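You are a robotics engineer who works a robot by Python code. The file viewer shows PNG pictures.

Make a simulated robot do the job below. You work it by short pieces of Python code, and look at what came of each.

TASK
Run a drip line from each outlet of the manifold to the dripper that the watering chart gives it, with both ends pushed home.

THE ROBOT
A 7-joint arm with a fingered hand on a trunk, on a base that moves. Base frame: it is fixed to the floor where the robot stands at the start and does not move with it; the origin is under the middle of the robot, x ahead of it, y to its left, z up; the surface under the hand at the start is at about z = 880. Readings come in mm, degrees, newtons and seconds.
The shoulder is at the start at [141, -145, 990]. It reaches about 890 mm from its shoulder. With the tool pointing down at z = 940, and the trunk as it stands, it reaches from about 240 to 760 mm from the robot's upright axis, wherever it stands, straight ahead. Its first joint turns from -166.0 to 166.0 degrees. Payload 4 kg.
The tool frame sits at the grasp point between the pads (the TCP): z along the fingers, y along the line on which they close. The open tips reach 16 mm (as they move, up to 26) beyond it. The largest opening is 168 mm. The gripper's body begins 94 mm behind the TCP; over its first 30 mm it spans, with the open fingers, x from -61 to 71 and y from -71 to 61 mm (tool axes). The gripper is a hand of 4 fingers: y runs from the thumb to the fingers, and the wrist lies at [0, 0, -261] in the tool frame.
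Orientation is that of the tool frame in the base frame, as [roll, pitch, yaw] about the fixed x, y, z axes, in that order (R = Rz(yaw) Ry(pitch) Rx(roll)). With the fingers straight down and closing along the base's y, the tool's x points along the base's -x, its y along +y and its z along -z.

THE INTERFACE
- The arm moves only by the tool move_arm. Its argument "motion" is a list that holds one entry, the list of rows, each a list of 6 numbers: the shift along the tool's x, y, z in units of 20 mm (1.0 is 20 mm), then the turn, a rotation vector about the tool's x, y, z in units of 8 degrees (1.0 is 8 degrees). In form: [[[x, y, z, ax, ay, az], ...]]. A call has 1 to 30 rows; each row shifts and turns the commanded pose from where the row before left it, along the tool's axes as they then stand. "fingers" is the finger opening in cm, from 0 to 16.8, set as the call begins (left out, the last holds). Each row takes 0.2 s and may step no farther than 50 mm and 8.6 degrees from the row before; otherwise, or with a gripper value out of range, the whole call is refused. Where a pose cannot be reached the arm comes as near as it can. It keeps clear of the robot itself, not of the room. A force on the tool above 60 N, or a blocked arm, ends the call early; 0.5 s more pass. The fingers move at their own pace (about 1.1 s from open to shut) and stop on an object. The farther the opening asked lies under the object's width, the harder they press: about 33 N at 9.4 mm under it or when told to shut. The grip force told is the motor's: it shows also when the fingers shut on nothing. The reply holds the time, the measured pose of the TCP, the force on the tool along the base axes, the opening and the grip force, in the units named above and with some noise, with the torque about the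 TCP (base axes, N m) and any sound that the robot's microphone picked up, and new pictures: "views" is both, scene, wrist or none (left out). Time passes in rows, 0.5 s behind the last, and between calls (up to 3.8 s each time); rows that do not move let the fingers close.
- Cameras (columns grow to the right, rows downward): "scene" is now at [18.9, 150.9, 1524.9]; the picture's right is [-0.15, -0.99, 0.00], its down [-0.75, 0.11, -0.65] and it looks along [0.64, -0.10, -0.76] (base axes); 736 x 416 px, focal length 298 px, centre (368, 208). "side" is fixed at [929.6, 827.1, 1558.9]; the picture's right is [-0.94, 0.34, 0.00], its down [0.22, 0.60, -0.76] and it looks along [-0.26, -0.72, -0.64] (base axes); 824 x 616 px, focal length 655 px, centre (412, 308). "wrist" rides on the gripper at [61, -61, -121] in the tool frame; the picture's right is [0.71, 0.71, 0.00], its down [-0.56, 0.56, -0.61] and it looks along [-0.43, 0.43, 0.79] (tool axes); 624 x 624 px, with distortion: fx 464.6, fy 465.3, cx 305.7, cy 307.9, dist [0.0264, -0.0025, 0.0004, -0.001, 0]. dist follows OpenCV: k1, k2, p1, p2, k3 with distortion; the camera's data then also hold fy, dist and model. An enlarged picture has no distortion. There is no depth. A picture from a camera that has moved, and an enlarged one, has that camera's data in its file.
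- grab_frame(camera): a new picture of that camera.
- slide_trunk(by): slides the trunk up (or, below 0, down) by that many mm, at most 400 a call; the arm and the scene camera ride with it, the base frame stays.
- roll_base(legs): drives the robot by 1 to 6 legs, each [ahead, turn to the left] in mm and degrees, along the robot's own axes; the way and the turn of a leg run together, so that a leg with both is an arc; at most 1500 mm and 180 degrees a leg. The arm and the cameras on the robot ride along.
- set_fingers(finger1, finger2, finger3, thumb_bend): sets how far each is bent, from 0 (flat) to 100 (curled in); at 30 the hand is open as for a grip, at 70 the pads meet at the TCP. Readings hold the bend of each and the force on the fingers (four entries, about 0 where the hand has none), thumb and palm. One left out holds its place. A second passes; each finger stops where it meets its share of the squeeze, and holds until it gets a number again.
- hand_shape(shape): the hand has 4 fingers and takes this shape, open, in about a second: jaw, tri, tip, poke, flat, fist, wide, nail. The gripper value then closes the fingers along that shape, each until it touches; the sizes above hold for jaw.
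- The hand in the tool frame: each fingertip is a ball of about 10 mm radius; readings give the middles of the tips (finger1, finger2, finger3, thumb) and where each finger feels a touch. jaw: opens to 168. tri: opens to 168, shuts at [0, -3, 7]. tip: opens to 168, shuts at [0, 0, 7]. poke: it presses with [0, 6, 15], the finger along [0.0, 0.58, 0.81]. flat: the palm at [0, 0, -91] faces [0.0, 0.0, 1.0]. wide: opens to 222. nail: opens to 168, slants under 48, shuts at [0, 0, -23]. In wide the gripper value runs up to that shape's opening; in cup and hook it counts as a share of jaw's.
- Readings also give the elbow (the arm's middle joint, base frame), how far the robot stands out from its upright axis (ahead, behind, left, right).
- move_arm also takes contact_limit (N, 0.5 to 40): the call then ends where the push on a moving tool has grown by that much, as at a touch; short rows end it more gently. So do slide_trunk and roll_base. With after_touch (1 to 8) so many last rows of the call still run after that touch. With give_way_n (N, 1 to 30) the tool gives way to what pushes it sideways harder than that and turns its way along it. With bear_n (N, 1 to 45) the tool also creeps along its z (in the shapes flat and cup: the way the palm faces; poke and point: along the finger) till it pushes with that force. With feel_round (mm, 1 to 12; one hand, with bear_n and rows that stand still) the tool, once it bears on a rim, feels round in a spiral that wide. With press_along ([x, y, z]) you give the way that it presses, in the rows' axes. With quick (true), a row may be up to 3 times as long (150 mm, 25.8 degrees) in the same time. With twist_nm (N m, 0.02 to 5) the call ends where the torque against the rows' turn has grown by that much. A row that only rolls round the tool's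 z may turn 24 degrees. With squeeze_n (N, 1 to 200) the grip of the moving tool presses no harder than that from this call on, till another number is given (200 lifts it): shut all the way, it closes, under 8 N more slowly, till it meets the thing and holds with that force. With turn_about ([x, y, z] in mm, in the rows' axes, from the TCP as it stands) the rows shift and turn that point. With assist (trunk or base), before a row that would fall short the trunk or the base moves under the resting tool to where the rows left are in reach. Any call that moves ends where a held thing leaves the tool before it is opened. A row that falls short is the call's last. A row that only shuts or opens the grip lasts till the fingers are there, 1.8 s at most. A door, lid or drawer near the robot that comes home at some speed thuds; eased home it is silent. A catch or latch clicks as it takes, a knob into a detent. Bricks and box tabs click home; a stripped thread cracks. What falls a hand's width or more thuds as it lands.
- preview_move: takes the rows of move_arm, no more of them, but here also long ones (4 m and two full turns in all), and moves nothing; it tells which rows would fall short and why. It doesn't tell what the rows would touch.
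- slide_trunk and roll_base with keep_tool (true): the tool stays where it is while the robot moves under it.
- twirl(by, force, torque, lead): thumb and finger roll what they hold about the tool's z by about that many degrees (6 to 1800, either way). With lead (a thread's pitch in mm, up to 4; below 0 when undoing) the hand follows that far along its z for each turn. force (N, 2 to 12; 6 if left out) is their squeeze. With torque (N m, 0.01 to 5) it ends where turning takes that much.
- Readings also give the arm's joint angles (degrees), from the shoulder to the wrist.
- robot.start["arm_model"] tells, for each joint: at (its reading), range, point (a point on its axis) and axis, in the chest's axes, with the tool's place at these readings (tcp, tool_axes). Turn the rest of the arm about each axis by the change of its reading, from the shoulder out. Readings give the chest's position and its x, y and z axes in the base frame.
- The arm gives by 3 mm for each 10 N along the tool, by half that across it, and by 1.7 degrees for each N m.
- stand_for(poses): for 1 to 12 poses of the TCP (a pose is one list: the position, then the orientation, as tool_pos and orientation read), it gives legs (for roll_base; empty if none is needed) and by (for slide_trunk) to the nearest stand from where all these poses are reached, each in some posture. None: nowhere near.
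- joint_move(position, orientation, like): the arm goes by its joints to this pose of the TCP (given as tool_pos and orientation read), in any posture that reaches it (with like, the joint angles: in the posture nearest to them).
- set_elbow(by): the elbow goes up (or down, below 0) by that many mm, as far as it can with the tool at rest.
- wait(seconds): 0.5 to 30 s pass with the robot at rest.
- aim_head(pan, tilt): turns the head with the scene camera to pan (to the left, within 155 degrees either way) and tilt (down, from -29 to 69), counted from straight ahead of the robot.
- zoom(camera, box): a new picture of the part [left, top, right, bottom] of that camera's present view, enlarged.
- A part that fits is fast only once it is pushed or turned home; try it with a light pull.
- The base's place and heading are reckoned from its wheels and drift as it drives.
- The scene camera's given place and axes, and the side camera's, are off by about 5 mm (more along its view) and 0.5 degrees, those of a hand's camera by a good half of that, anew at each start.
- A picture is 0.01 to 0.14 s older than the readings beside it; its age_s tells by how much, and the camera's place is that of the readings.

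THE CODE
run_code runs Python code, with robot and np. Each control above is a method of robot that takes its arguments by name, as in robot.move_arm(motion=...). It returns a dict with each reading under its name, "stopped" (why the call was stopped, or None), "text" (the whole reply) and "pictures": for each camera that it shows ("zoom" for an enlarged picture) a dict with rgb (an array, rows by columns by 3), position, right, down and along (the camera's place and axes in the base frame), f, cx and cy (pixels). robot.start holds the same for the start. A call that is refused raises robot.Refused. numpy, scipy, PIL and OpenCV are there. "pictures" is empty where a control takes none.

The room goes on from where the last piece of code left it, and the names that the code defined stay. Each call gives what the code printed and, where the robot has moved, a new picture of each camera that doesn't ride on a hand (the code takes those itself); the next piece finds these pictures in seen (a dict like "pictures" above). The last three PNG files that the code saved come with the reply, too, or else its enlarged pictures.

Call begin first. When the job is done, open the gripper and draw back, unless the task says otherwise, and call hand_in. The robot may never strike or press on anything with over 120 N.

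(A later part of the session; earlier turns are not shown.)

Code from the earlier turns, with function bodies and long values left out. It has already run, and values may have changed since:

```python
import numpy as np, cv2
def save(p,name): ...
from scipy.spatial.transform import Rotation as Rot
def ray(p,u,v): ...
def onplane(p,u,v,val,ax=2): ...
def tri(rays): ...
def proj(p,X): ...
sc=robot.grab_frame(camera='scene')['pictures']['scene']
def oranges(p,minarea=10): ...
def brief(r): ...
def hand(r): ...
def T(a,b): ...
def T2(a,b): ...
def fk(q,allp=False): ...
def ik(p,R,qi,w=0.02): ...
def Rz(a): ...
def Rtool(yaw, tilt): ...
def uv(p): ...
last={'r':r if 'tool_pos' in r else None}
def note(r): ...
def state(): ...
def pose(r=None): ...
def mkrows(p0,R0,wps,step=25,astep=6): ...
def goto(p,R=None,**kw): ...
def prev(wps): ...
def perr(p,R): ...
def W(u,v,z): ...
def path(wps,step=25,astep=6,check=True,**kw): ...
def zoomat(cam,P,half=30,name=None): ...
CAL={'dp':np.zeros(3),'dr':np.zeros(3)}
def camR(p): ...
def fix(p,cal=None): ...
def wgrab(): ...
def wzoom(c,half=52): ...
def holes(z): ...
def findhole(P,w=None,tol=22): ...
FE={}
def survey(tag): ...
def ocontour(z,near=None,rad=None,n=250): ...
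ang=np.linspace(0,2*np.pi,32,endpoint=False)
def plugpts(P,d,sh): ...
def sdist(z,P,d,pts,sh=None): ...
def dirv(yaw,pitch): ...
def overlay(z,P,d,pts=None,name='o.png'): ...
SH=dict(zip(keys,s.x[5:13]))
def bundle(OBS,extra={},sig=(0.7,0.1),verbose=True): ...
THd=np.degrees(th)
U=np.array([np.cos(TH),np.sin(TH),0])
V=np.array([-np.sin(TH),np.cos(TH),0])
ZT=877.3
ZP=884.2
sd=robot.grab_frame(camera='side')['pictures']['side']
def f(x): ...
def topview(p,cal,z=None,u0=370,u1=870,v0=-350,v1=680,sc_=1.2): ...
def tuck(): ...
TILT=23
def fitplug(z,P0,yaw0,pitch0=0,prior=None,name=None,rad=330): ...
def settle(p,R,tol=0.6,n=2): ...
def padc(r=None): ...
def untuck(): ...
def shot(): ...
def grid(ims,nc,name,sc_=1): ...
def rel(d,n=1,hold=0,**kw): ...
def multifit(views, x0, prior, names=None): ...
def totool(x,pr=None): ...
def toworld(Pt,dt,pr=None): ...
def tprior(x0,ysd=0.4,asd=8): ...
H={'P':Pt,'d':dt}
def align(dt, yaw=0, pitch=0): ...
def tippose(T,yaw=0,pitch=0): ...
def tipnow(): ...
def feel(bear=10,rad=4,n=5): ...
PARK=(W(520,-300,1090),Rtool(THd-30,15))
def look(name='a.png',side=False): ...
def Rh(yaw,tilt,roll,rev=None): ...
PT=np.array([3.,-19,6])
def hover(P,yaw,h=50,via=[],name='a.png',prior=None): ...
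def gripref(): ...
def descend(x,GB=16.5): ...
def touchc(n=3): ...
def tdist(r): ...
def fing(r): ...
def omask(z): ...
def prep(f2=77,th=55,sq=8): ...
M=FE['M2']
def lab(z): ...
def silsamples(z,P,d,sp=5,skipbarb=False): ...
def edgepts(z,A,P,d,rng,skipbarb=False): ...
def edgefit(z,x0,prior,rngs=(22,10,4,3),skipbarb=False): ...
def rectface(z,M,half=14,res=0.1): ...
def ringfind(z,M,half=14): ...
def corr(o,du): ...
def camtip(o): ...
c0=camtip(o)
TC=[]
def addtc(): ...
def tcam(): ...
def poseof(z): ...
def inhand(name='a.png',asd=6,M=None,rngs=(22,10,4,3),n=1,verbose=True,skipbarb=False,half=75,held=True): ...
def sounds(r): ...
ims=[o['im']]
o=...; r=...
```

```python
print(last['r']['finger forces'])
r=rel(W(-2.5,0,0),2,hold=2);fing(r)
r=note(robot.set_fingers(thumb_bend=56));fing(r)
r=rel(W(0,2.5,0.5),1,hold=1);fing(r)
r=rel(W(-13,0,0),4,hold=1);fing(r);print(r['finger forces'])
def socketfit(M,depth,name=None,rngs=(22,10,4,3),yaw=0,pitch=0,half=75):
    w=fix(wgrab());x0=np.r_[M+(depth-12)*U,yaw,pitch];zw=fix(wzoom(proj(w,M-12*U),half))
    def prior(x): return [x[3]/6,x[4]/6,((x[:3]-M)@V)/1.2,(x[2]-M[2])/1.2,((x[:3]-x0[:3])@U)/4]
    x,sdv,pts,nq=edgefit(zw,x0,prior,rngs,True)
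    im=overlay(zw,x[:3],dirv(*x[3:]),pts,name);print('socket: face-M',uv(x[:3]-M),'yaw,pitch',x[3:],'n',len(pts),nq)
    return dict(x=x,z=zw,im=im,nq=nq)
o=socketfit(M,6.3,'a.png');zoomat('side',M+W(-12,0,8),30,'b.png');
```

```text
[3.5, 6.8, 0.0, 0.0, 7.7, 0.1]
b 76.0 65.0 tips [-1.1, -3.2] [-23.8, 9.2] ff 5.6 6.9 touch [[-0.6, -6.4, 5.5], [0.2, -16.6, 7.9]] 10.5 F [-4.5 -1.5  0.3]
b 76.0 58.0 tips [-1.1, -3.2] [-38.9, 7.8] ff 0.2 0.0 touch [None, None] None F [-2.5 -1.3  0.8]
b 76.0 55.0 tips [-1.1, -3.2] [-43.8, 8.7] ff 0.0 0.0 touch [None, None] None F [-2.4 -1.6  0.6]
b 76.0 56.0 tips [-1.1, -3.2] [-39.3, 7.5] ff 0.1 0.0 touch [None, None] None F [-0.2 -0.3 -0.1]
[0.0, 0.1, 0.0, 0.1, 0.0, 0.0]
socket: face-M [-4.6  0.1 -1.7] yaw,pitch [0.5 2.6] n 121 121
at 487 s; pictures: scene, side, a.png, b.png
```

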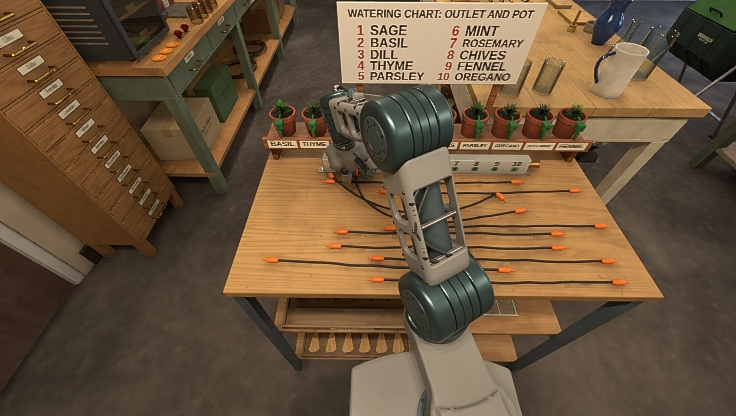

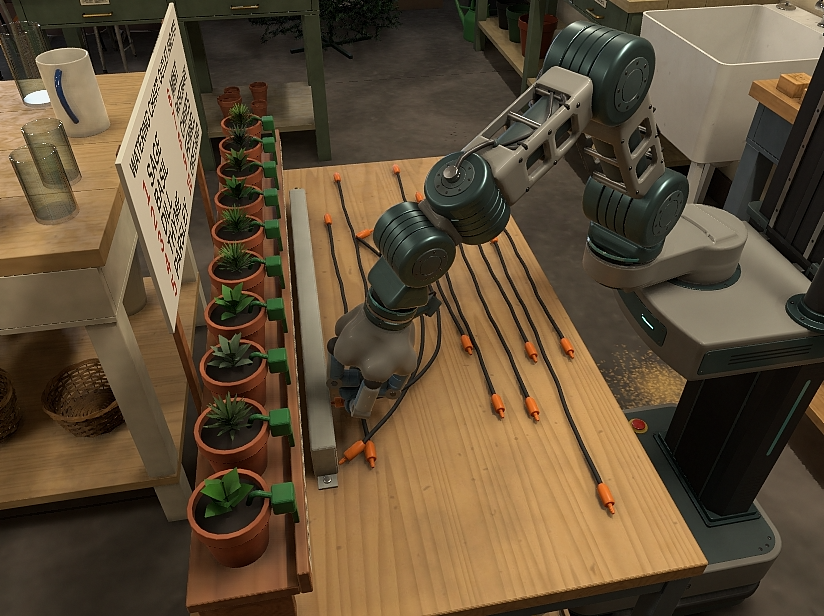

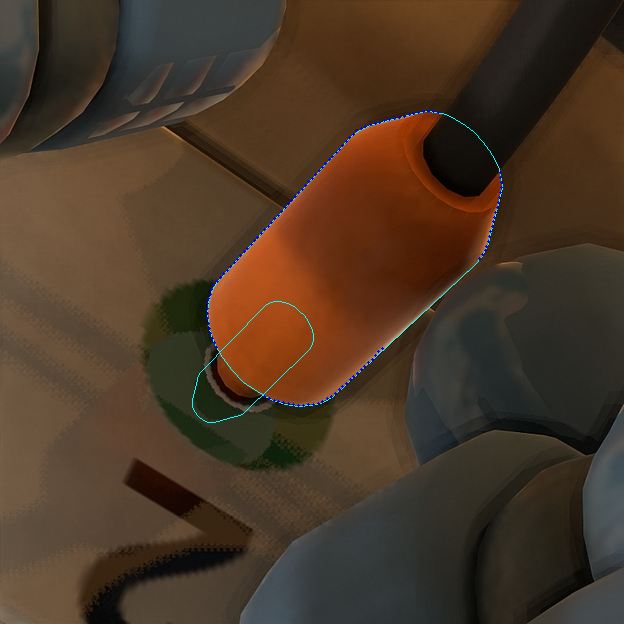

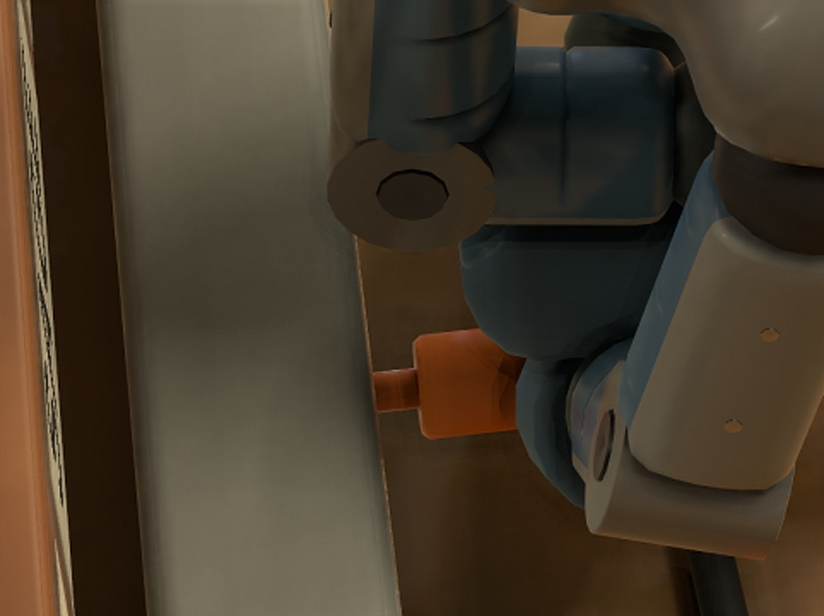

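```python
r=prep(77,56,14);fing(r)
o=socketfit(M,7.4,None)
def to_axis(o,back,Gp):
    p,R=poseof(o['z']);x=o['x'];return x[:3]-back*dirv(*x[3:])-(p+R@Gp)
d=to_axis(o,25,np.array([0,-13,3.5]));print(uv(d));r=rel(d,3,hold=1);fing(r)
r=note(robot.set_fingers(thumb_bend=68));fing(r);r=state();fing(r);r=state();fing(r)
ims=[wzoom(proj(fix(wgrab()),M-15*U),75)['rgb']]
p0=pose()[0]
for i in range(7):
    r=rel(W(1.5,0,0),3,hold=1,contact_limit=12);print(uv(pose()[0]-p0),r['finger forces'][0],sounds(r),end=' ');fing(r)
    if r['contact_force']@U<-17 or sounds(r): break
ims.append(wzoom(proj(fix(wgrab()),M-15*U),75)['rgb']);grid(ims,2,'a.png');zoomat('side',M+W(-12,0,8),30,'b.png');print(r['text'])
```

```text
b 77.0 56.0 tips [-3.1, -2.4] [-39.3, 7.5] ff 0.0 0.0 touch [None, None] None F [-0.1  0.6  0. ]
socket: face-M [-4.6  0.1 -1.7] yaw,pitch [0.4 2.7] n 121 119
[-1.2 -1.7 -8. ]
b 77.0 56.0 tips [-3.8, -3.7] [-39.3, 7.5] ff 1.8 0.0 touch [[-3.5, -7.9, -0.5], None] None F [-0.6  2.   1.6]
b 77.0 66.0 tips [-3.8, -3.7] [-23.6, 9.6] ff 6.2 7.0 touch [[-2.7, -7.1, 1.4], [-2.9, -17.8, 6.5]] 11.9 F [-1.9 -0.9  1.6]
b 76.0 66.0 tips [-1.9, -4.1] [-22.5, 9.9] ff 10.7 12.8 touch [[-3.0, -5.5, 0.7], [-2.7, -17.0, 6.3]] 12.8 F [-2.  -2.3  1.3]
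b 76.0 66.0 tips [-1.9, -4.1] [-22.5, 9.9] ff 10.5 12.8 touch [[-1.4, -5.8, 0.6], [-3.9, -16.7, 6.1]] 12.5 F [-3.  -2.   1.3]
[ 0.8 -0.2 -2.1] 0.0 [] b 76.0 66.0 tips [-1.9, -4.1] [-22.5, 9.9] ff 10.5 13.5 touch [[-1.5, -5.9, 0.6], [-2.7, -16.9, 6.1]] 12.4 F [-3.3 -2.5  1.8]
[ 1.1 -0.1 -2.4] 0.1 [] b 76.0 66.0 tips [-1.9, -4.1] [-22.5, 9.9] ff 12.5 14.1 touch [[-2.1, -5.1, 1.3], [-3.0, -16.7, 5.9]] 12.5 F [-8.5 -2.3  0.8]
[ 1.1  1.5 -2.2] 0.0 [] b 76.0 66.0 tips [-2.1, -3.6] [-22.7, 10.2] ff 13.1 15.0 touch [[-2.2, -5.7, 1.0], [-2.6, -17.6, 5.9]] 12.9 F [-11.   -2.4   1.5]
[ 1.2  1.6 -2. ] 0.1 [] b 76.0 66.0 tips [-2.1, -3.6] [-22.7, 10.2] ff 13.2 15.6 touch [[-2.6, -5.5, 0.6], [-2.8, -17.9, 6.5]] 13.7 F [-13.8  -1.5   1. ]
[ 1.5  1.7 -1.9] 0.0 [] b 76.0 66.0 tips [-2.1, -3.6] [-22.7, 10.2] ff 13.7 16.3 touch [[-2.1, -6.5, 0.8], [-2.7, -18.3, 6.6]] 13.2 F [-15.6  -1.8   0.7]
[ 2.1  1.3 -1.9] 0.0 [] b 76.0 66.0 tips [-2.1, -3.6] [-22.7, 10.2] ff 14.1 16.8 touch [[-2.2, -7.4, 1.2], [-3.2, -18.4, 7.0]] 12.5 F [-17.4  -1.7   1.4]
time: 498.7
tool_pos: [809.7, 251.5, 903.7]
orientation: [-179.6, 17.0, 162.9]
contact_force: [-17.4, 1.2, 1.4]
moment: [0.0, 0.06, -0.27]
gripper_width: 30.0
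grip_force: 15.6
shape: fingers
bend: [87.0, 76.0, 100.0, 66.0]
finger forces: [0.0, 14.1, 0.0, 0.0, 16.8, 0.0]
fingertips: [[-15.9, 0.0, -25.3], [0.2, -2.1, -3.6], [23.4, 0.0, -54.9], [0.4, -22.7, 10.2]]
touch: [-, [-2.2, -7.4, 1.2], -, [-3.2, -18.4, 7.0]]
joint angles: [-14.5, -15.1, 28.5, 95.9, 13.8, 41.4, -63.5]
elbow: [493.0, 205.7, 1281.6]
joints allow a turn about the tool's z of: [240.0, -110.0]
trunk travel left (down, up): [-554.0, 36.0]
robot x, y, heading: [120.6, 150.6, -9.4]
stands out: [697.0, 257.0, 280.0, 267.0]
chest position: [120.2, 147.2, 1070.0]
chest axes: [[0.986, -0.1665, 0.0016], [0.1665, 0.986, 0.0001], [-0.0016, 0.0002, 1.0]]
head pan, tilt: [0.0, 50.1]
at 499 s; pictures: scene, side, a.png, b.png
```

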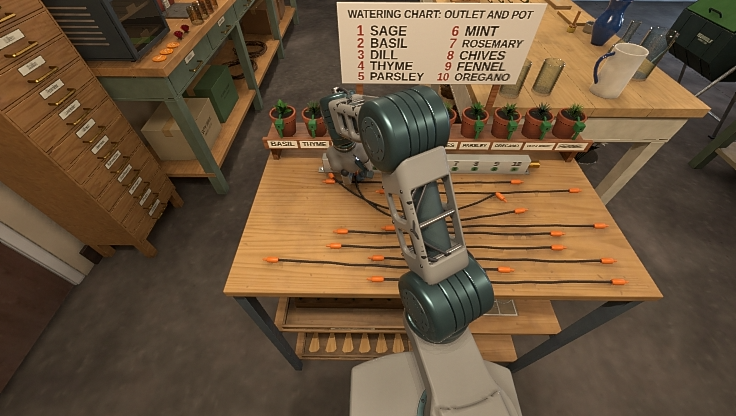

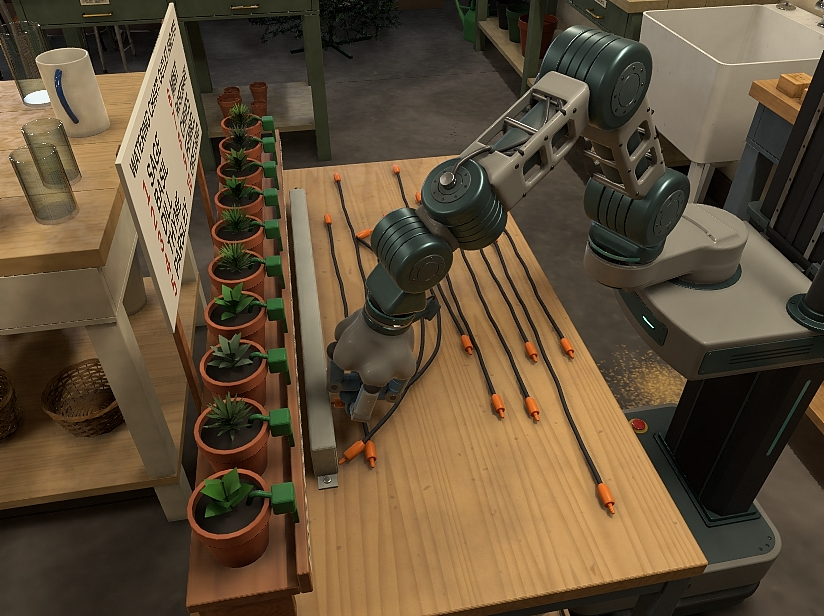

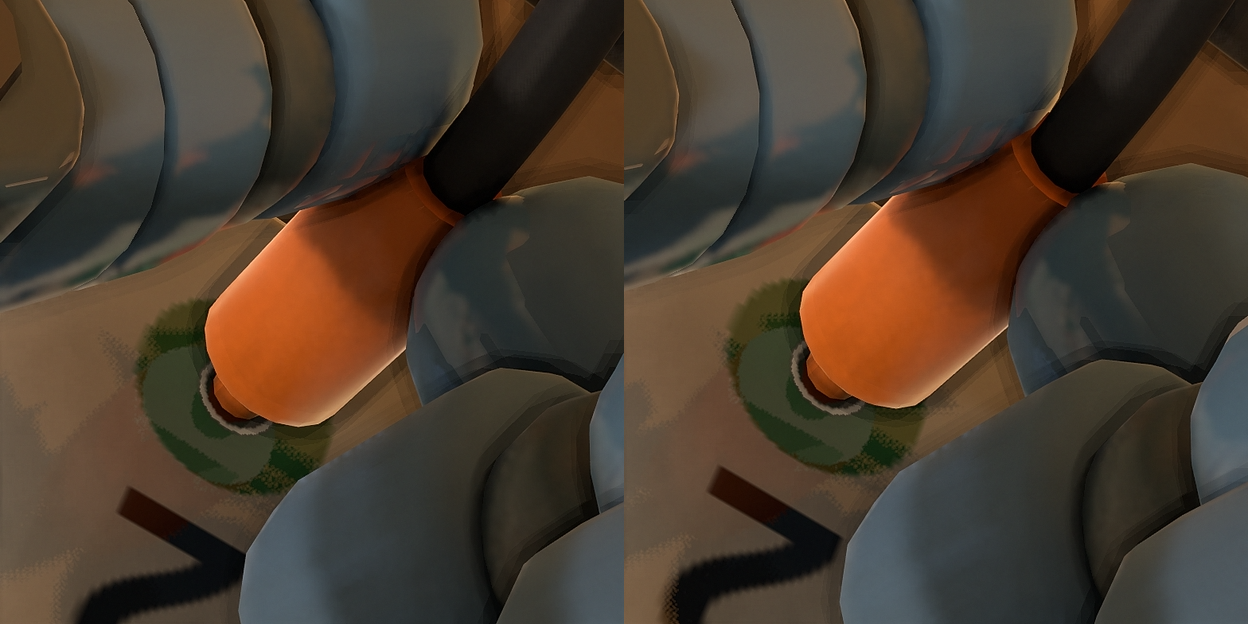

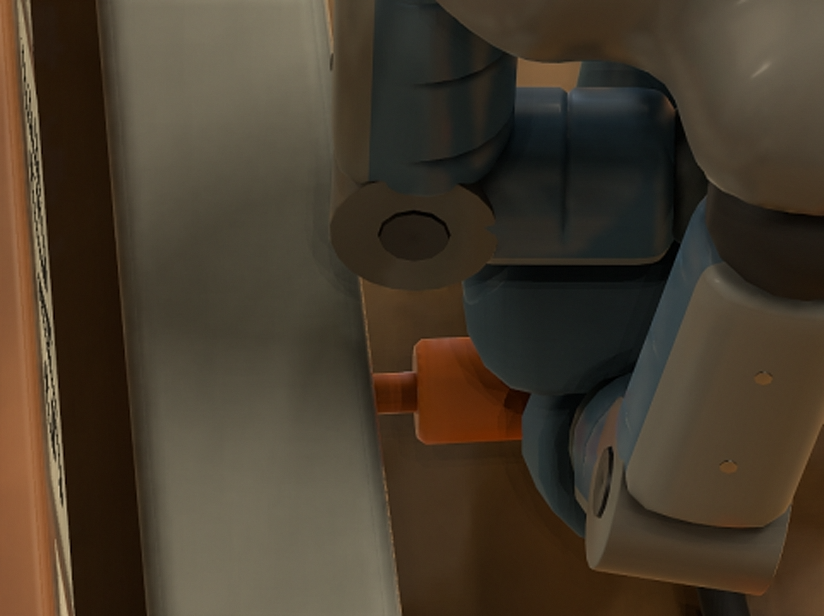

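```python
def meanF(n=3):
    r=note(robot.wait(seconds=1));return uv(np.array(r.get('mean force',r['contact_force'])))
print(meanF())
for i in range(3):
    F=meanF();print(F)
    if np.hypot(F[1],F[2])<0.6: break
    rel(W(0,0.45*F[1],0.45*F[2]),1,hold=1)
print(meanF(),uv(pose()[0]-p0))
for i in range(6):
    r=rel(W(1.5,0,0),3,hold=1,contact_limit=12);print(uv(pose()[0]-p0),r['finger forces'][0],sounds(r),end=' ');fing(r)
    if r['contact_force']@U<-27 or sounds(r): break
save(wzoom(proj(fix(wgrab()),M-15*U),75),'a.png');zoomat('side',M+W(-12,0,8),30,'b.png');
```

```text
[-17.9  -2.4   0.7]
[-17.7  -2.6   0.9]
[-17.6  -1.6   0.7]
[-17.5  -1.    0.8]
[-17.3  -1.1   0.6] [ 1.8  0.5 -0.5]
[ 6.3  0.7 -0.5] 0.0 ['heard: snap'] b 76.0 66.0 tips [-2.1, -3.6] [-22.7, 10.2] ff 14.2 14.6 touch [[-1.7, -6.0, 1.1], [-3.0, -16.8, 7.4]] 12.6 F [-12.5   0.4   1. ]
at 506 s; pictures: scene, side, a.png, b.png
```

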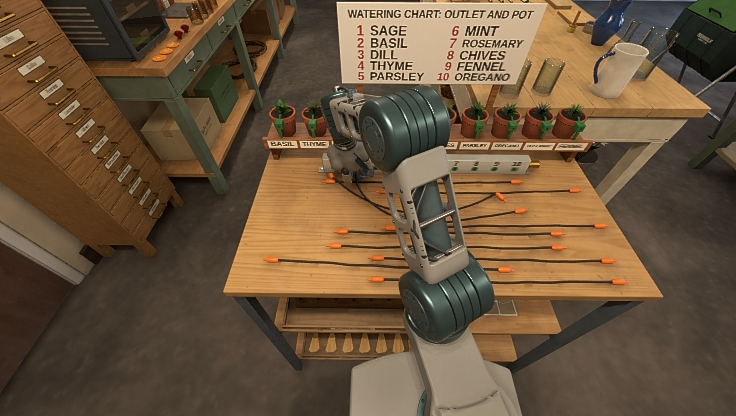

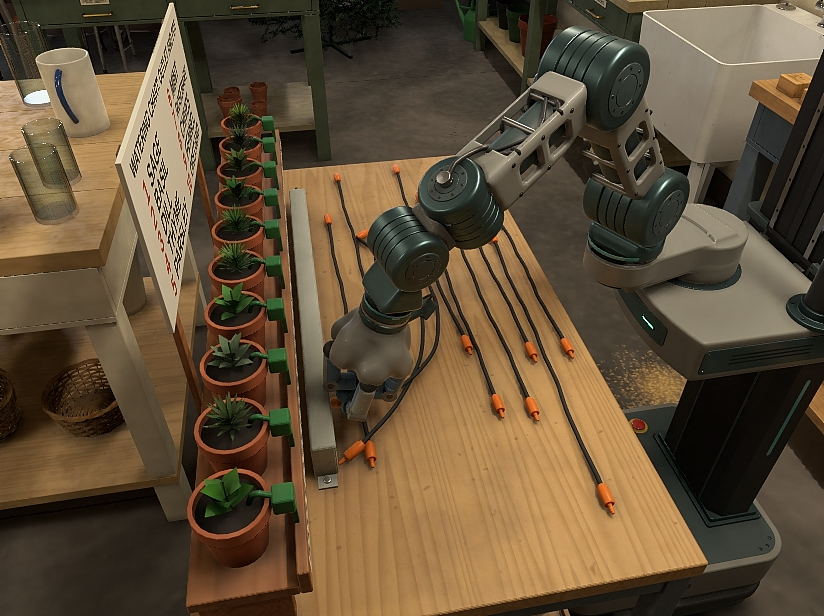

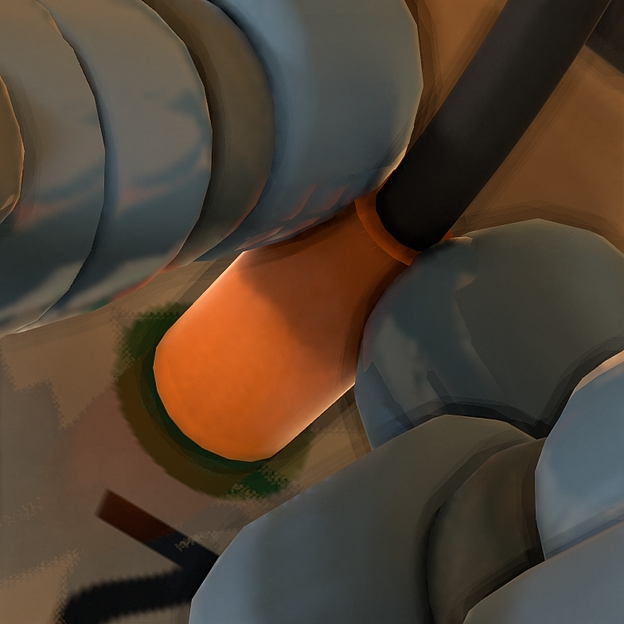

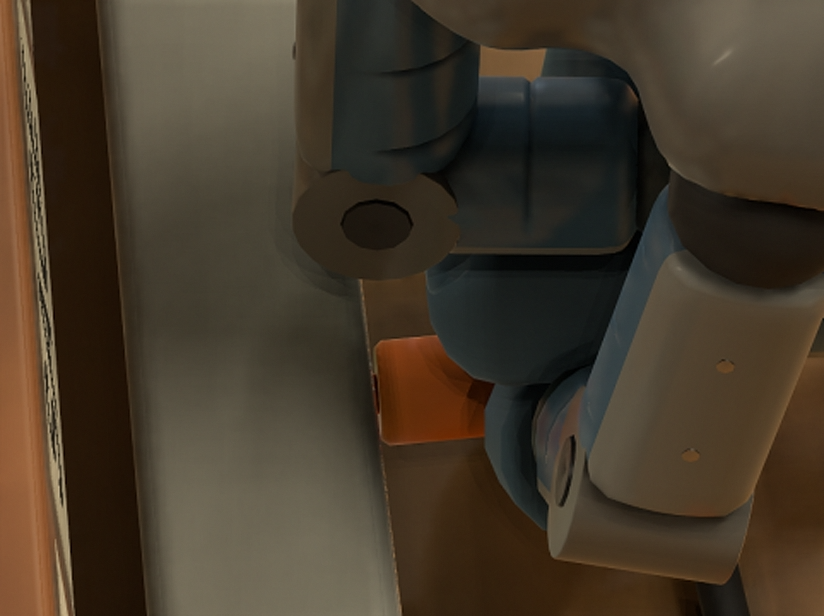

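```python
for i in range(3):
    r=rel(W(1.5,0,0),3,hold=1,contact_limit=12);print(uv(pose()[0]-p0),r['finger forces'][0],sounds(r),end=' ');fing(r)
    if r['contact_force']@U<-18: break
ims=[zoomat('side',M+W(-12,0,8),30)['rgb']]
F=meanF();r=rel(W(0.5*F[0]-1.0,0,0),5,hold=2);fing(r)
r=note(robot.set_fingers(thumb_bend=56));fing(r)
r=rel(W(-2,4,2),2);r=rel(W(-3,0,14),3);fing(r)
o=socketfit(M,12,'a.png');ims.append(zoomat('side',M+W(-12,0,8),30)['rgb']);grid(ims,2,'b.png',0.8)
rel(W(-40,0,70),4)
path([(W(620,300,1060),Rtool(THd,TILT)),(W(600,-100,1100),Rtool(THd,15)),PARK]);state()
z=look('c.png')
```

```text
[ 6.5  0.7 -0.5] 0.0 [] b 76.0 66.0 tips [-2.1, -3.6] [-22.7, 10.2] ff 15.3 15.1 touch [[-1.9, -5.8, 1.0], [-2.8, -17.1, 7.7]] 13.2 F [-14.8  -0.7   2.7]
[ 6.7  0.7 -0.5] 0.1 [] b 76.0 66.0 tips [-2.1, -3.6] [-22.7, 10.2] ff 15.9 15.6 touch [[-1.9, -6.1, 0.9], [-3.0, -17.7, 5.5]] 12.5 F [-17.5  -0.9   3.2]
[7.6 1.8 0.3] 0.0 [] b 76.0 66.0 tips [-2.1, -3.6] [-22.7, 10.2] ff 16.0 17.4 touch [[-1.3, -6.5, 0.6], [-2.9, -17.9, 5.8]] 12.6 F [-22.3  -2.2   2.4]
b 76.0 66.0 tips [-1.3, -1.9] [-21.5, 9.1] ff 10.7 10.7 touch [[-1.8, -5.8, 2.1], [-3.4, -17.4, 6.8]] 12.6 F [ 0.9 -1.   1.8]
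b 76.0 56.0 tips [-1.3, -1.9] [-43.0, 9.4] ff 1.3 0.1 touch [[-3.3, -7.6, 2.3], None] None F [-0.8 -0.   1.5]
b 75.0 56.0 tips [-1.3, -1.9] [-38.9, 6.7] ff 0.0 0.0 touch [None, None] None F [1.  0.3 0.5]
socket: face-M [-1.4 -0.6 -0. ] yaw,pitch [1.  1.1] n 131 128
at 524 s; pictures: scene, side, a.png, b.png, c.png
```

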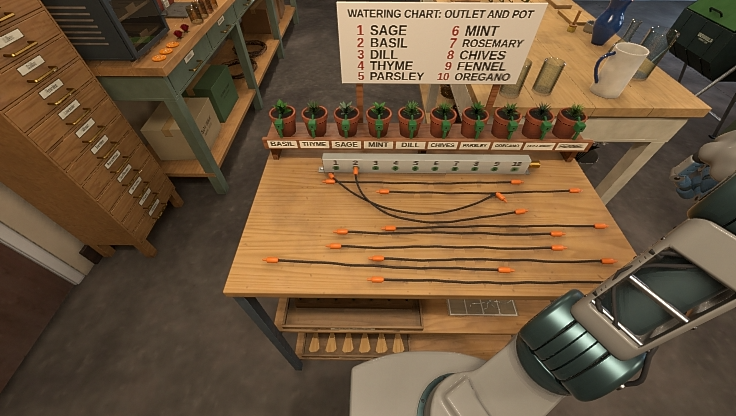

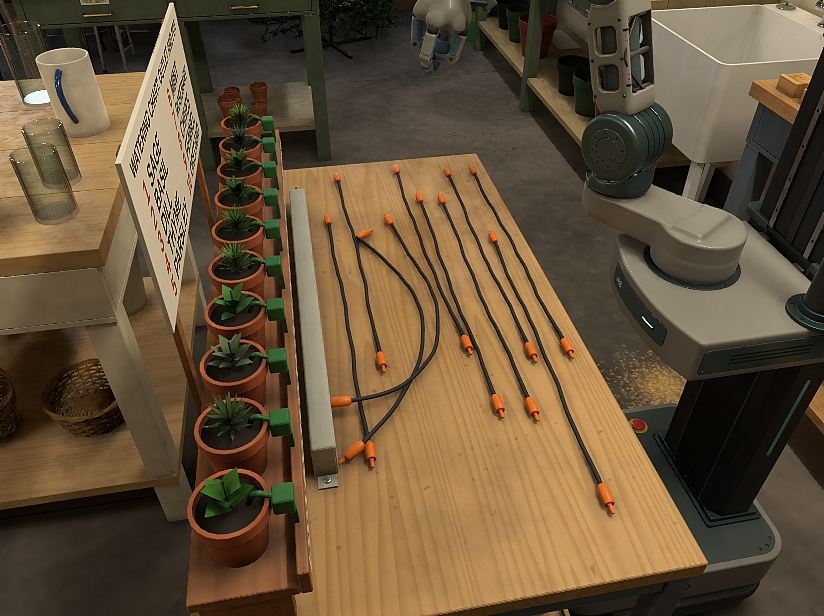

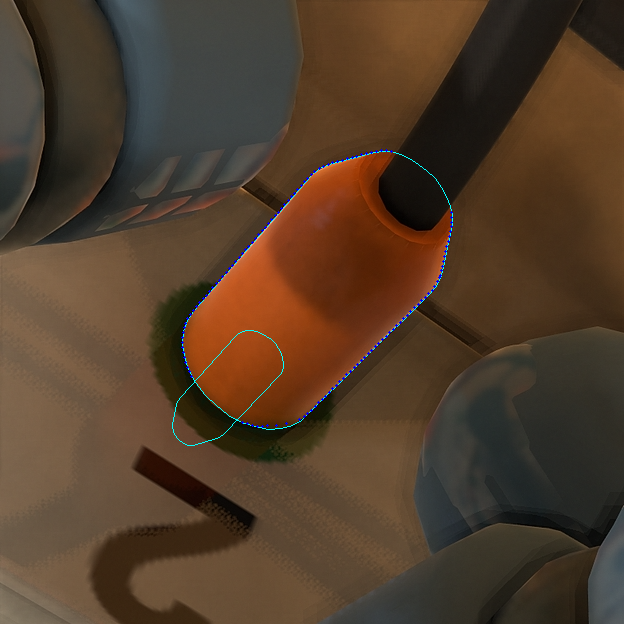

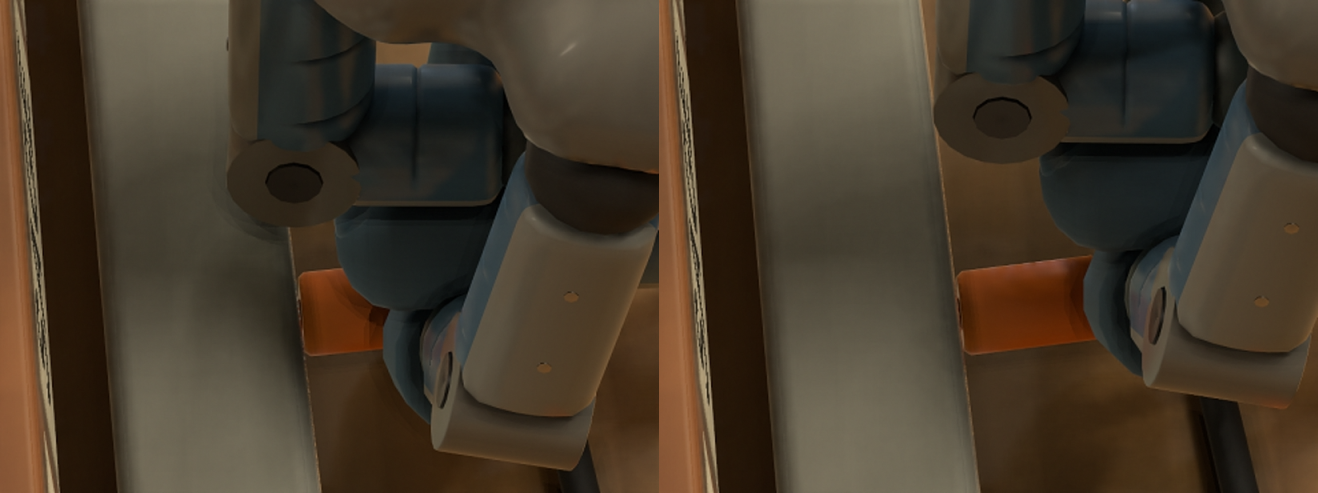

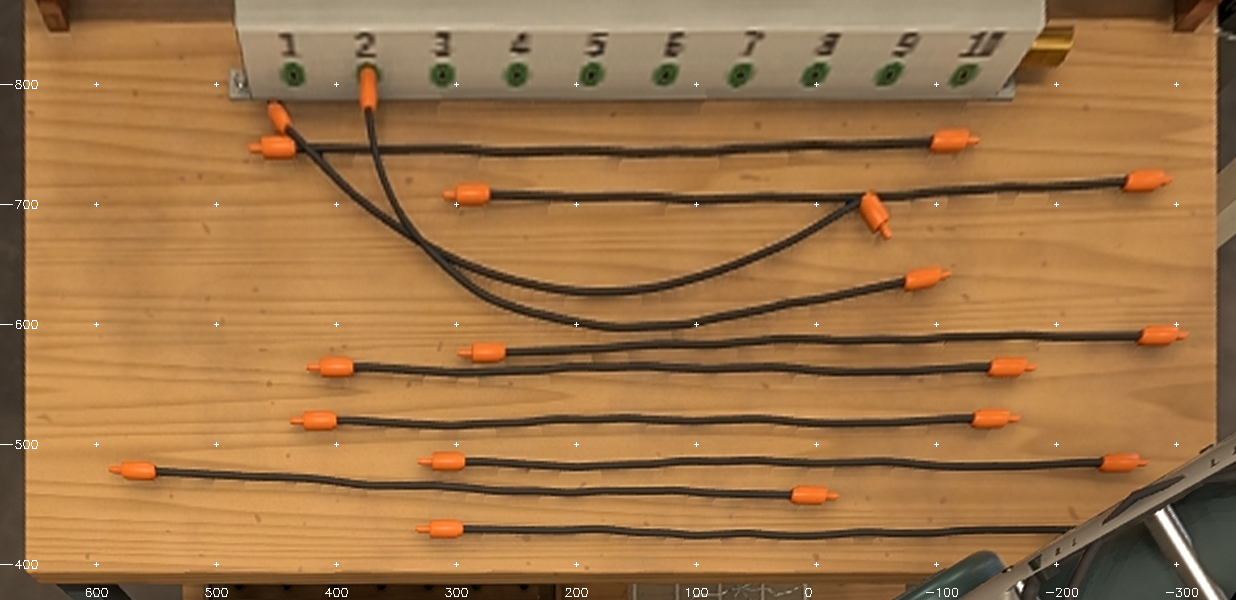

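```python
ROLL=26
def align(dt,yaw=0,pitch=0,roll=0):
    d=dirv(yaw,pitch);lat=np.cross([0,0,1.],d);lat/=np.linalg.norm(lat)
    yt=np.array([0,1.,0]);yt=yt-dt*(yt@dt);yt/=np.linalg.norm(yt)
    R=np.stack([d,lat,np.cross(d,lat)],1)@np.stack([dt,yt,np.cross(dt,yt)],1).T
    return Rot.from_rotvec(-np.radians(roll)*d).as_matrix()@R
def tippose(T,yaw=0,pitch=0,roll=0):
    R=align(H['d'],yaw,pitch,roll);return T-R@(H['P']+SH['Lb']*H['d']),R
def hover(P,yaw,h=50,via=[],name='a.png',zsd=1.0,psd=3):
    R=Rh(yaw,TILT,ROLL)
    path(via+[(P-8*dirv(yaw,0)+[0,0,h]-R@PT,R)]);state()
    return seeplug(P,yaw,name,zsd,psd)
def seeplug(P,yaw,name='a.png',zsd=1.0,psd=3):
    w=wgrab();z=wzoom(proj(fix(w),P),80)
    prior=lambda x:[(x[2]-ZP)/zsd,x[4]/psd]
    x,q_,n_=fitplug(z,P+10*dirv(yaw,0),yaw,prior=prior,rad=220)
    zf=fix(z);x,sdv,pts,nq=edgefit(zf,x,prior,(10,4,3))
    overlay(zf,x[:3],dirv(*x[3:]),pts,name)
    print('plug',uv(x[:3]),x[3:],'q',round(q_,2),nq,len(pts),'j',last['r']['joint angles'])
    if nq<70: raise RuntimeError('poor plug fit')
    return x
def descend(x,GB=17.5,dyaw=0):
    Rg=Rh(x[3]+dyaw,TILT,ROLL);G=x[:3]-GB*dirv(x[3],x[4])
    tgt=G-Rg@gripref()
    goto(tgt+[0,0,20],Rg);state();settle(tgt+[0,0,20],Rg,tol=1.8,n=1)
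    r=rel([0,0,-22],15,contact_limit=2.5);e=perr(tgt,Rg)[0];print('err',uv(e),r['finger forces']);fing(r)
    H['d']=Rg.T@dirv(x[3],x[4]);H['P']=np.array([1,-12,8])+(GB-2)*H['d'];return e
def close(up=1):
    if up: rel([0,0,up],1)
    r=note(robot.set_fingers(thumb_bend=66))
    for i in range(5):
        if r['finger forces'][4]>2.8 and r['finger forces'][1]>2.2: break
        r=state()
    fing(r)
    for i in range(2): r=rel([0,0,4],2)
    r=state();fing(r)
    if not tdist(r) or r['finger forces'][4]<3: raise RuntimeError('no grip')
    r=rel([0,0,25],5);return r
def findinhand(name='a.png'):
    w=fix(wgrab());pr=poseof(w);x0=toworld(H['P'],H['d'],pr);z=wzoom(proj(w,x0[:3]-8*dirv(*x0[3:])),75)
    x,q_,n_=fitplug(z,x0[:3],x0[3],x0[4],prior=lambda x:[(x[3]-x0[3])/6,(x[4]-x0[4])/6]+list((x[:3]-x0[:3])/3),rad=260)
    H['P'],H['d']=totool(x,poseof(fix(z)));return inhand(name,rngs=(14,6,3))
fing(prep(78,56))
x=hover(W(640,-92,ZP),-78,via=[(W(600,-150,1020),Rh(-50,TILT,10))])
descend(x);close();o=findinhand('b.png')
```

```text
b 77.0 56.0 tips [-4.4, -5.1] [-38.9, 6.7] ff 0.0 0.0 touch [None, None] None F [0.5 0.3 0.5]
plug [635.2 -97.1 884.2] [-80.1   0.2] q 0.91 162 162 j [9.3, -4.6, 49.8, 65.9, 81.1, 62.0, -86.0]
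STOP stopped in row 12: the force on the tool changed by as much as was asked; the commanded po
err [3.2 1.1 6.5] [0.0, 2.3, 0.0, 0.1, 0.0, 0.0]
b 77.0 56.0 tips [-5.6, -4.9] [-38.9, 6.7] ff 2.3 0.0 touch [[3.7, 2.1, -2.1], None] None F [ 0.2 -0.3  1.9]
b 77.0 64.0 tips [-3.9, -3.9] [-28.2, 10.1] ff 2.3 6.7 touch [[-0.1, -7.3, 1.8], [3.3, -27.3, 15.3]] 24.4 F [-1.9 -0.4  4.8]
b 76.0 64.0 tips [-2.8, -3.5] [-25.0, 9.7] ff 5.5 5.7 touch [[-1.0, -6.0, 3.6], [0.8, -17.5, 8.1]] 12.5 F [-0.4 -0.6  0.6]
inhand tip [-26.   -7.2  19.1] yaw,pitch [-80.6   3.2] GB 17.0 G-c [1.5 0.6 4.2] n 93 92
at 543 s; pictures: scene, side, a.png, b.png
```

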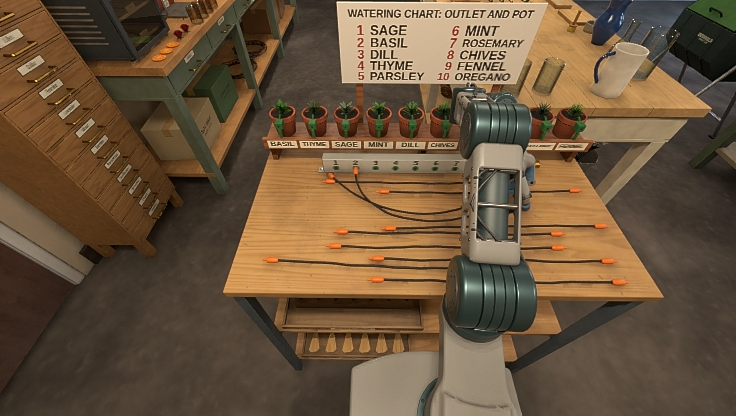

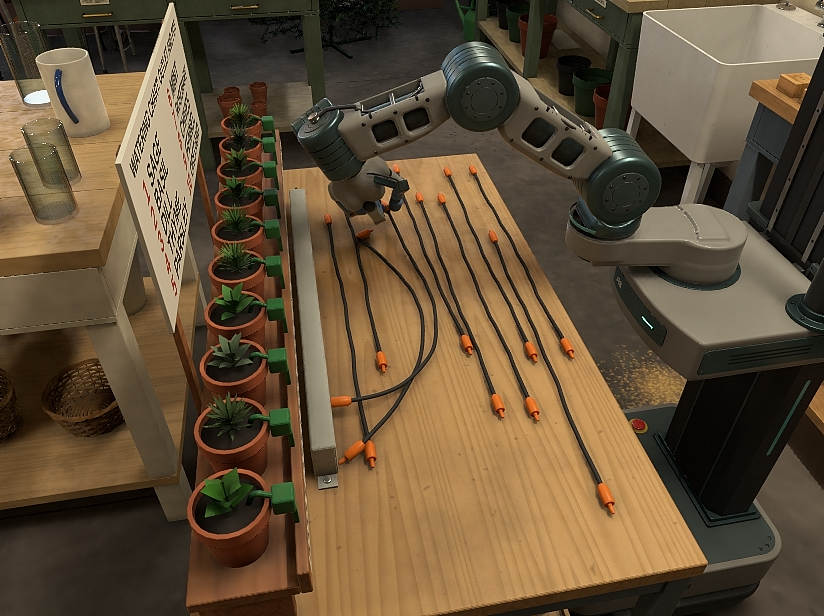

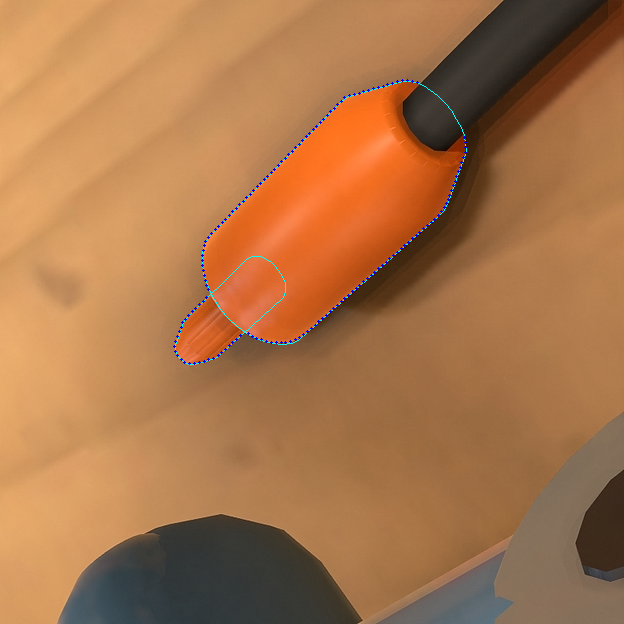

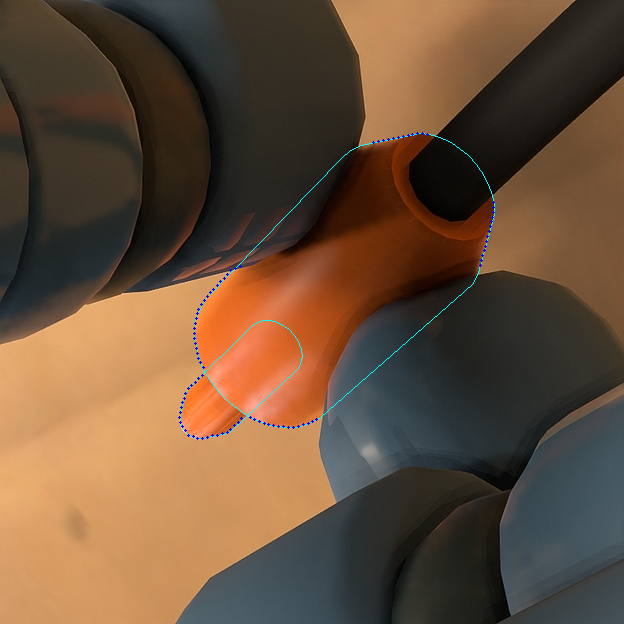

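```python
ch,e=tri([ray(sc,290,68),ray(sd,173,332)]);print('chart corner',uv(ch),e)
SPH=[((0,0,-120),66),((0,0,-185),45),((0,0,-261),72),((70,-70,-137),24),((0,46,-38),13),((0,-58,-45),13),((-32,0,-40),12),((38,0,-39),12),((-14,0,-24),12)]
BOX={'table':((391,960),(-335,662),(800,ZT)),'manifold':((784,815),(-215,485),(870,937)),'rail':((826,960),(-320,650),(870,985)),'drip':((828,860),(-280,605),(985,1031)),'pots':((852,945),(-310,635),(985,1037)),'plants':((865,935),(-300,625),(1030,1095)),'chart':((uv(ch)[0]-10,1000),(-140,470),(1050,1500))}
def clear(p,R):
    best=(1e9,)
    for c,r_ in SPH:
        q=uv(p+R@np.array(c,float))
        for n,b in BOX.items():
            b=np.array(b);d=np.linalg.norm(np.maximum(0,np.maximum(b[:,0]-q,q-b[:,1])))-r_
            if d<best[0]: best=(round(float(d),1),c,n)
    return best
print(clear(*pose()))
D=FE['D1']
wp=[tippose(W(620,-20,1000),-65,0,10),tippose(W(610,180,1150),-35,0,0),tippose(W(600,400,1190),-10,0,-5),tippose(W(620,600,1100),0,0,-15),tippose(D+W(-70,0,10),0,0,-15),tippose(D+W(-20,0,0),0,0,-15)]
print([clear(*w_) for w_ in wp]);print(clear(*tippose(D+W(12,0,0),0,0,-15)))
print(prev(wp+[tippose(D+W(25,0,0),0,0,-15)]))
```

```text
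chart corner [ 935.4  416.8 1094.4] [4.004544636447868, 4.004544636448001]
(39.4, (0, 46, -38), 'table')
[(140.9, (0, 46, -38), 'manifold'), (255.9, (0, 46, -38), 'drip'), (303.6, (-32, 0, -40), 'plants'), (241.9, (-32, 0, -40), 'drip'), (86.3, (-32, 0, -40), 'drip'), (38.2, (-14, 0, -24), 'drip')]
(15.5, (-14, 0, -24), 'drip')
would fall short: row 8, 9, 10, 11, 12, 13, 14, 21 (row 8: joint 5 at its end (1 is at the shoulder); short by 18.0 mm and 2.0 degrees; no clear posture reaches the last pose from here; it does with the base 100.0 mm ahead and 0.0 to the left; it does with the tool turned by [13.0, -6.0, 4.0] degrees about the base axes; with assist the robot looks for a place from which the rows are in reach)
fingertips at the last pose, as now bent (base frame): [[914.0, 442.0, 1061.0], [907.0, 449.0, 1035.0], [870.0, 452.0, 1079.0], [904.0, 430.0, 1018.0]]
at 543 s; pictures: scene, side
```

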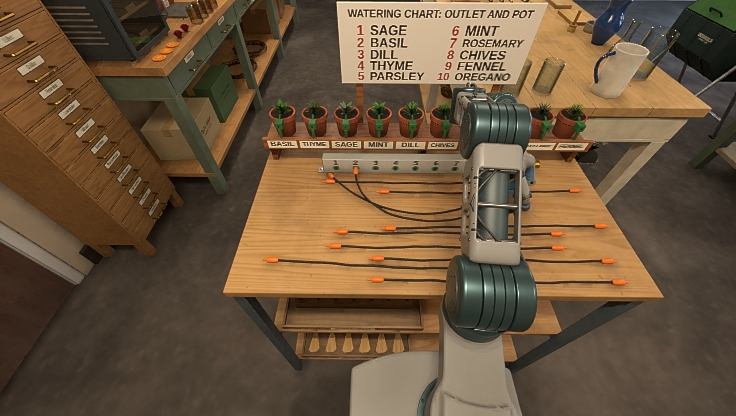

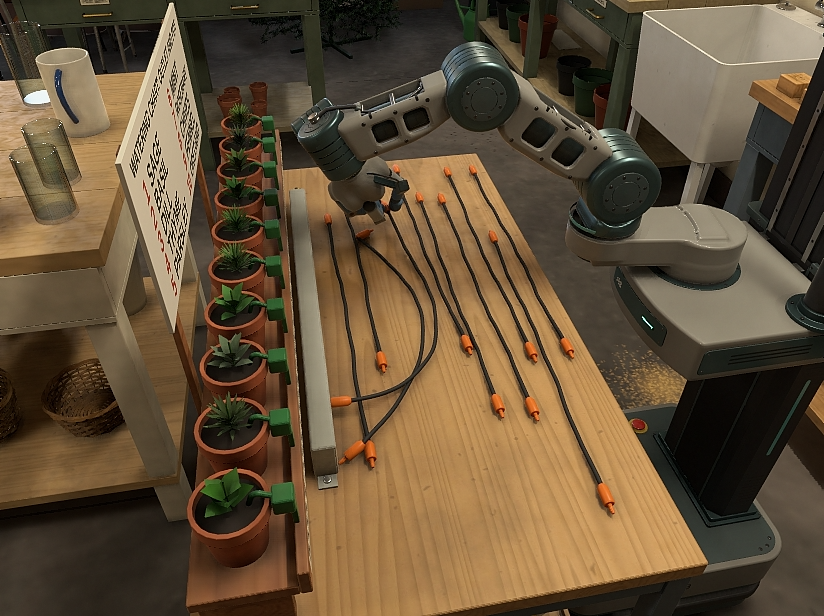

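```python
def chest(): 
    r=last['r'];return np.array(r['chest position']),np.array(r['chest axes']).T
def reach(p,R,dz=0,du=0,q=None):
    c,A=chest();c=c+[0,0,dz]+du*U
    return ik(A.T@(p-c),A.T@R,np.array(q if q is not None else last['r']['joint angles']))
print(last['r']['joint angles'],last['r']['trunk travel left (down, up)'])
for roll in (-15,-25,-35):
    for dz,du in ((0,0),(30,0),(30,35)):
        q,e=reach(*tippose(D+W(25,0,0),0,0,roll),dz,du,[-35,0,40,50,20,60,-90]);print(roll,dz,du,q,round(e,1))
wp=[tippose(W(620,-20,980),-55,0,0),tippose(W(640,180,1080),-15,0,0),tippose(W(630,400,1120),0,0,-10),tippose(W(640,600,1080),0,0,-25),tippose(D+W(-70,0,10),0,0,-30),tippose(D+W(-20,0,0),0,0,-30)]
print(prev(wp+[tippose(D+W(25,0,0),0,0,-30)]))
```

```text
[9.5, -4.9, 48.3, 71.8, 74.7, 62.1, -76.1] [-554.0, 36.0]
-15 0 0 [-32.7  -0.   61.5  15.   -0.   80.2 -46.2] 13.2
-15 30 0 [-32.7  -0.1  64.3  15.1  -0.   78.2 -46.2] 5.7
-15 30 35 [-33.5  -1.4  47.2  45.9   1.9  65.2 -45.9] 0.0
-25 0 0 [-25.1  -2.   56.6  25.3 -29.   68.8 -20.5] 2.4
-25 30 0 [-26.8  -1.   51.6  40.5 -20.   59.7 -29.8] 0.0
-25 30 35 [-30.1   0.8  39.7  61.2 -14.9  51.2 -34.2] 0.0
-35 0 0 [-22.6  -0.7  46.1  48.1 -32.2  50.1 -21.1] 0.0
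-35 30 0 [-24.4   1.3  45.3  55.7 -28.6  44.2 -26.1] 0.0
-35 30 35 [-27.4   3.1  35.8  71.8 -25.1  38.2 -29.7] 0.0
every row is in reach
fingertips at the last pose, as now bent (base frame): [[913.0, 431.0, 1060.0], [907.0, 445.0, 1036.0], [867.0, 436.0, 1077.0], [904.0, 431.0, 1015.0]]
at 543 s; pictures: scene, side
```

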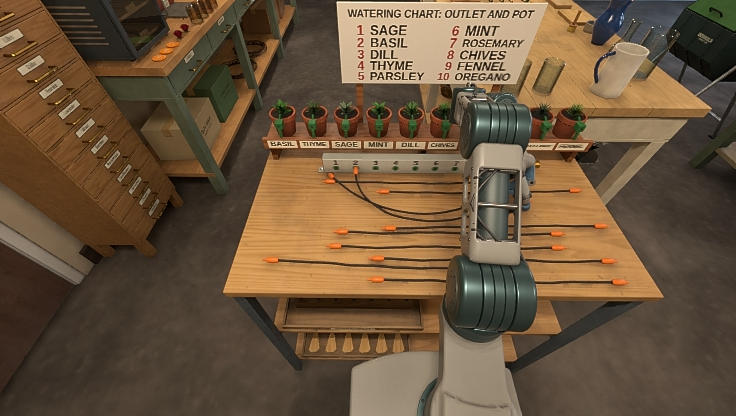

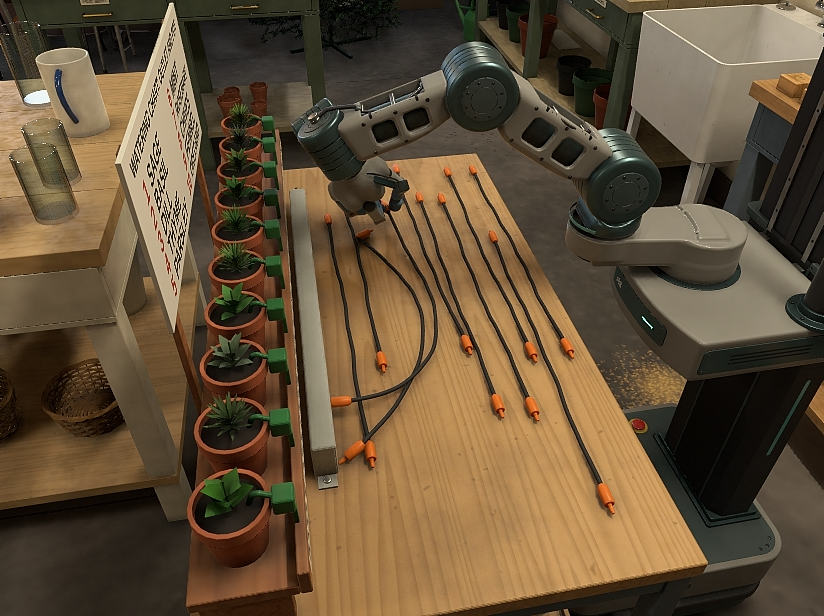

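```python
r=note(robot.slide_trunk(by=25));brief(r)
RL=-35
wp=[tippose(W(620,-20,990),-55,0,0),tippose(W(640,180,1080),-15,0,0),tippose(W(630,400,1120),0,0,-10)]
r=path(wp,step=14,astep=4);fing(r);print(r['joint angles'])
save(robot.grab_frame(camera='side')['pictures']['side'],'a.png')
wp=[tippose(W(640,600,1080),0,0,-25),tippose(D+W(-70,0,10),0,0,RL),tippose(D+W(-22,0,0),0,0,RL)]
r=path(wp,step=14,astep=4);fing(r);print(r['joint angles'])
o=inhand('b.png',M=D,half=90)
```

```text
t 543.5 pos [630.1, -186.7, 942.7] ori [-154.2, 23.4, 89.9] F [-0.5, -0.1, -1.0] M [-0.01, 0.01, 0.02] w 30.9 g 5.4 stop None
b 76.0 65.0 tips [-1.1, -2.8] [-22.6, 7.8] ff 5.8 5.2 touch [[0.5, -3.5, 7.0], [1.5, -15.3, 8.7]] 12.0 F [-0.7  0.3 -0.6]
[-19.0, -23.2, -13.7, 106.3, 17.8, 67.7, -55.6]
STOP stopped in row 12: the held thing left the tool; the commanded pose is now the measured one
b 77.0 66.0 tips [-4.3, -5.0] [-17.3, 6.6] ff 0.0 0.0 touch [None, None] None F [ 0.1 -0.5  0.2]
[-23.2, -24.9, 0.8, 99.1, 4.1, 55.4, -33.7]
Traceback (most recent call last):
  File "code66", line 9, in <module>
    o=inhand('b.png',M=D,half=90)
  File "code58", line 12, in inhand
    if tc is None and held: raise RuntimeError('not held')
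                            ^^^^^^^^^^^^^^^^^^^^^^^^^^^^^^
RuntimeError: not held
at 556 s; pictures: scene, side, a.png
```

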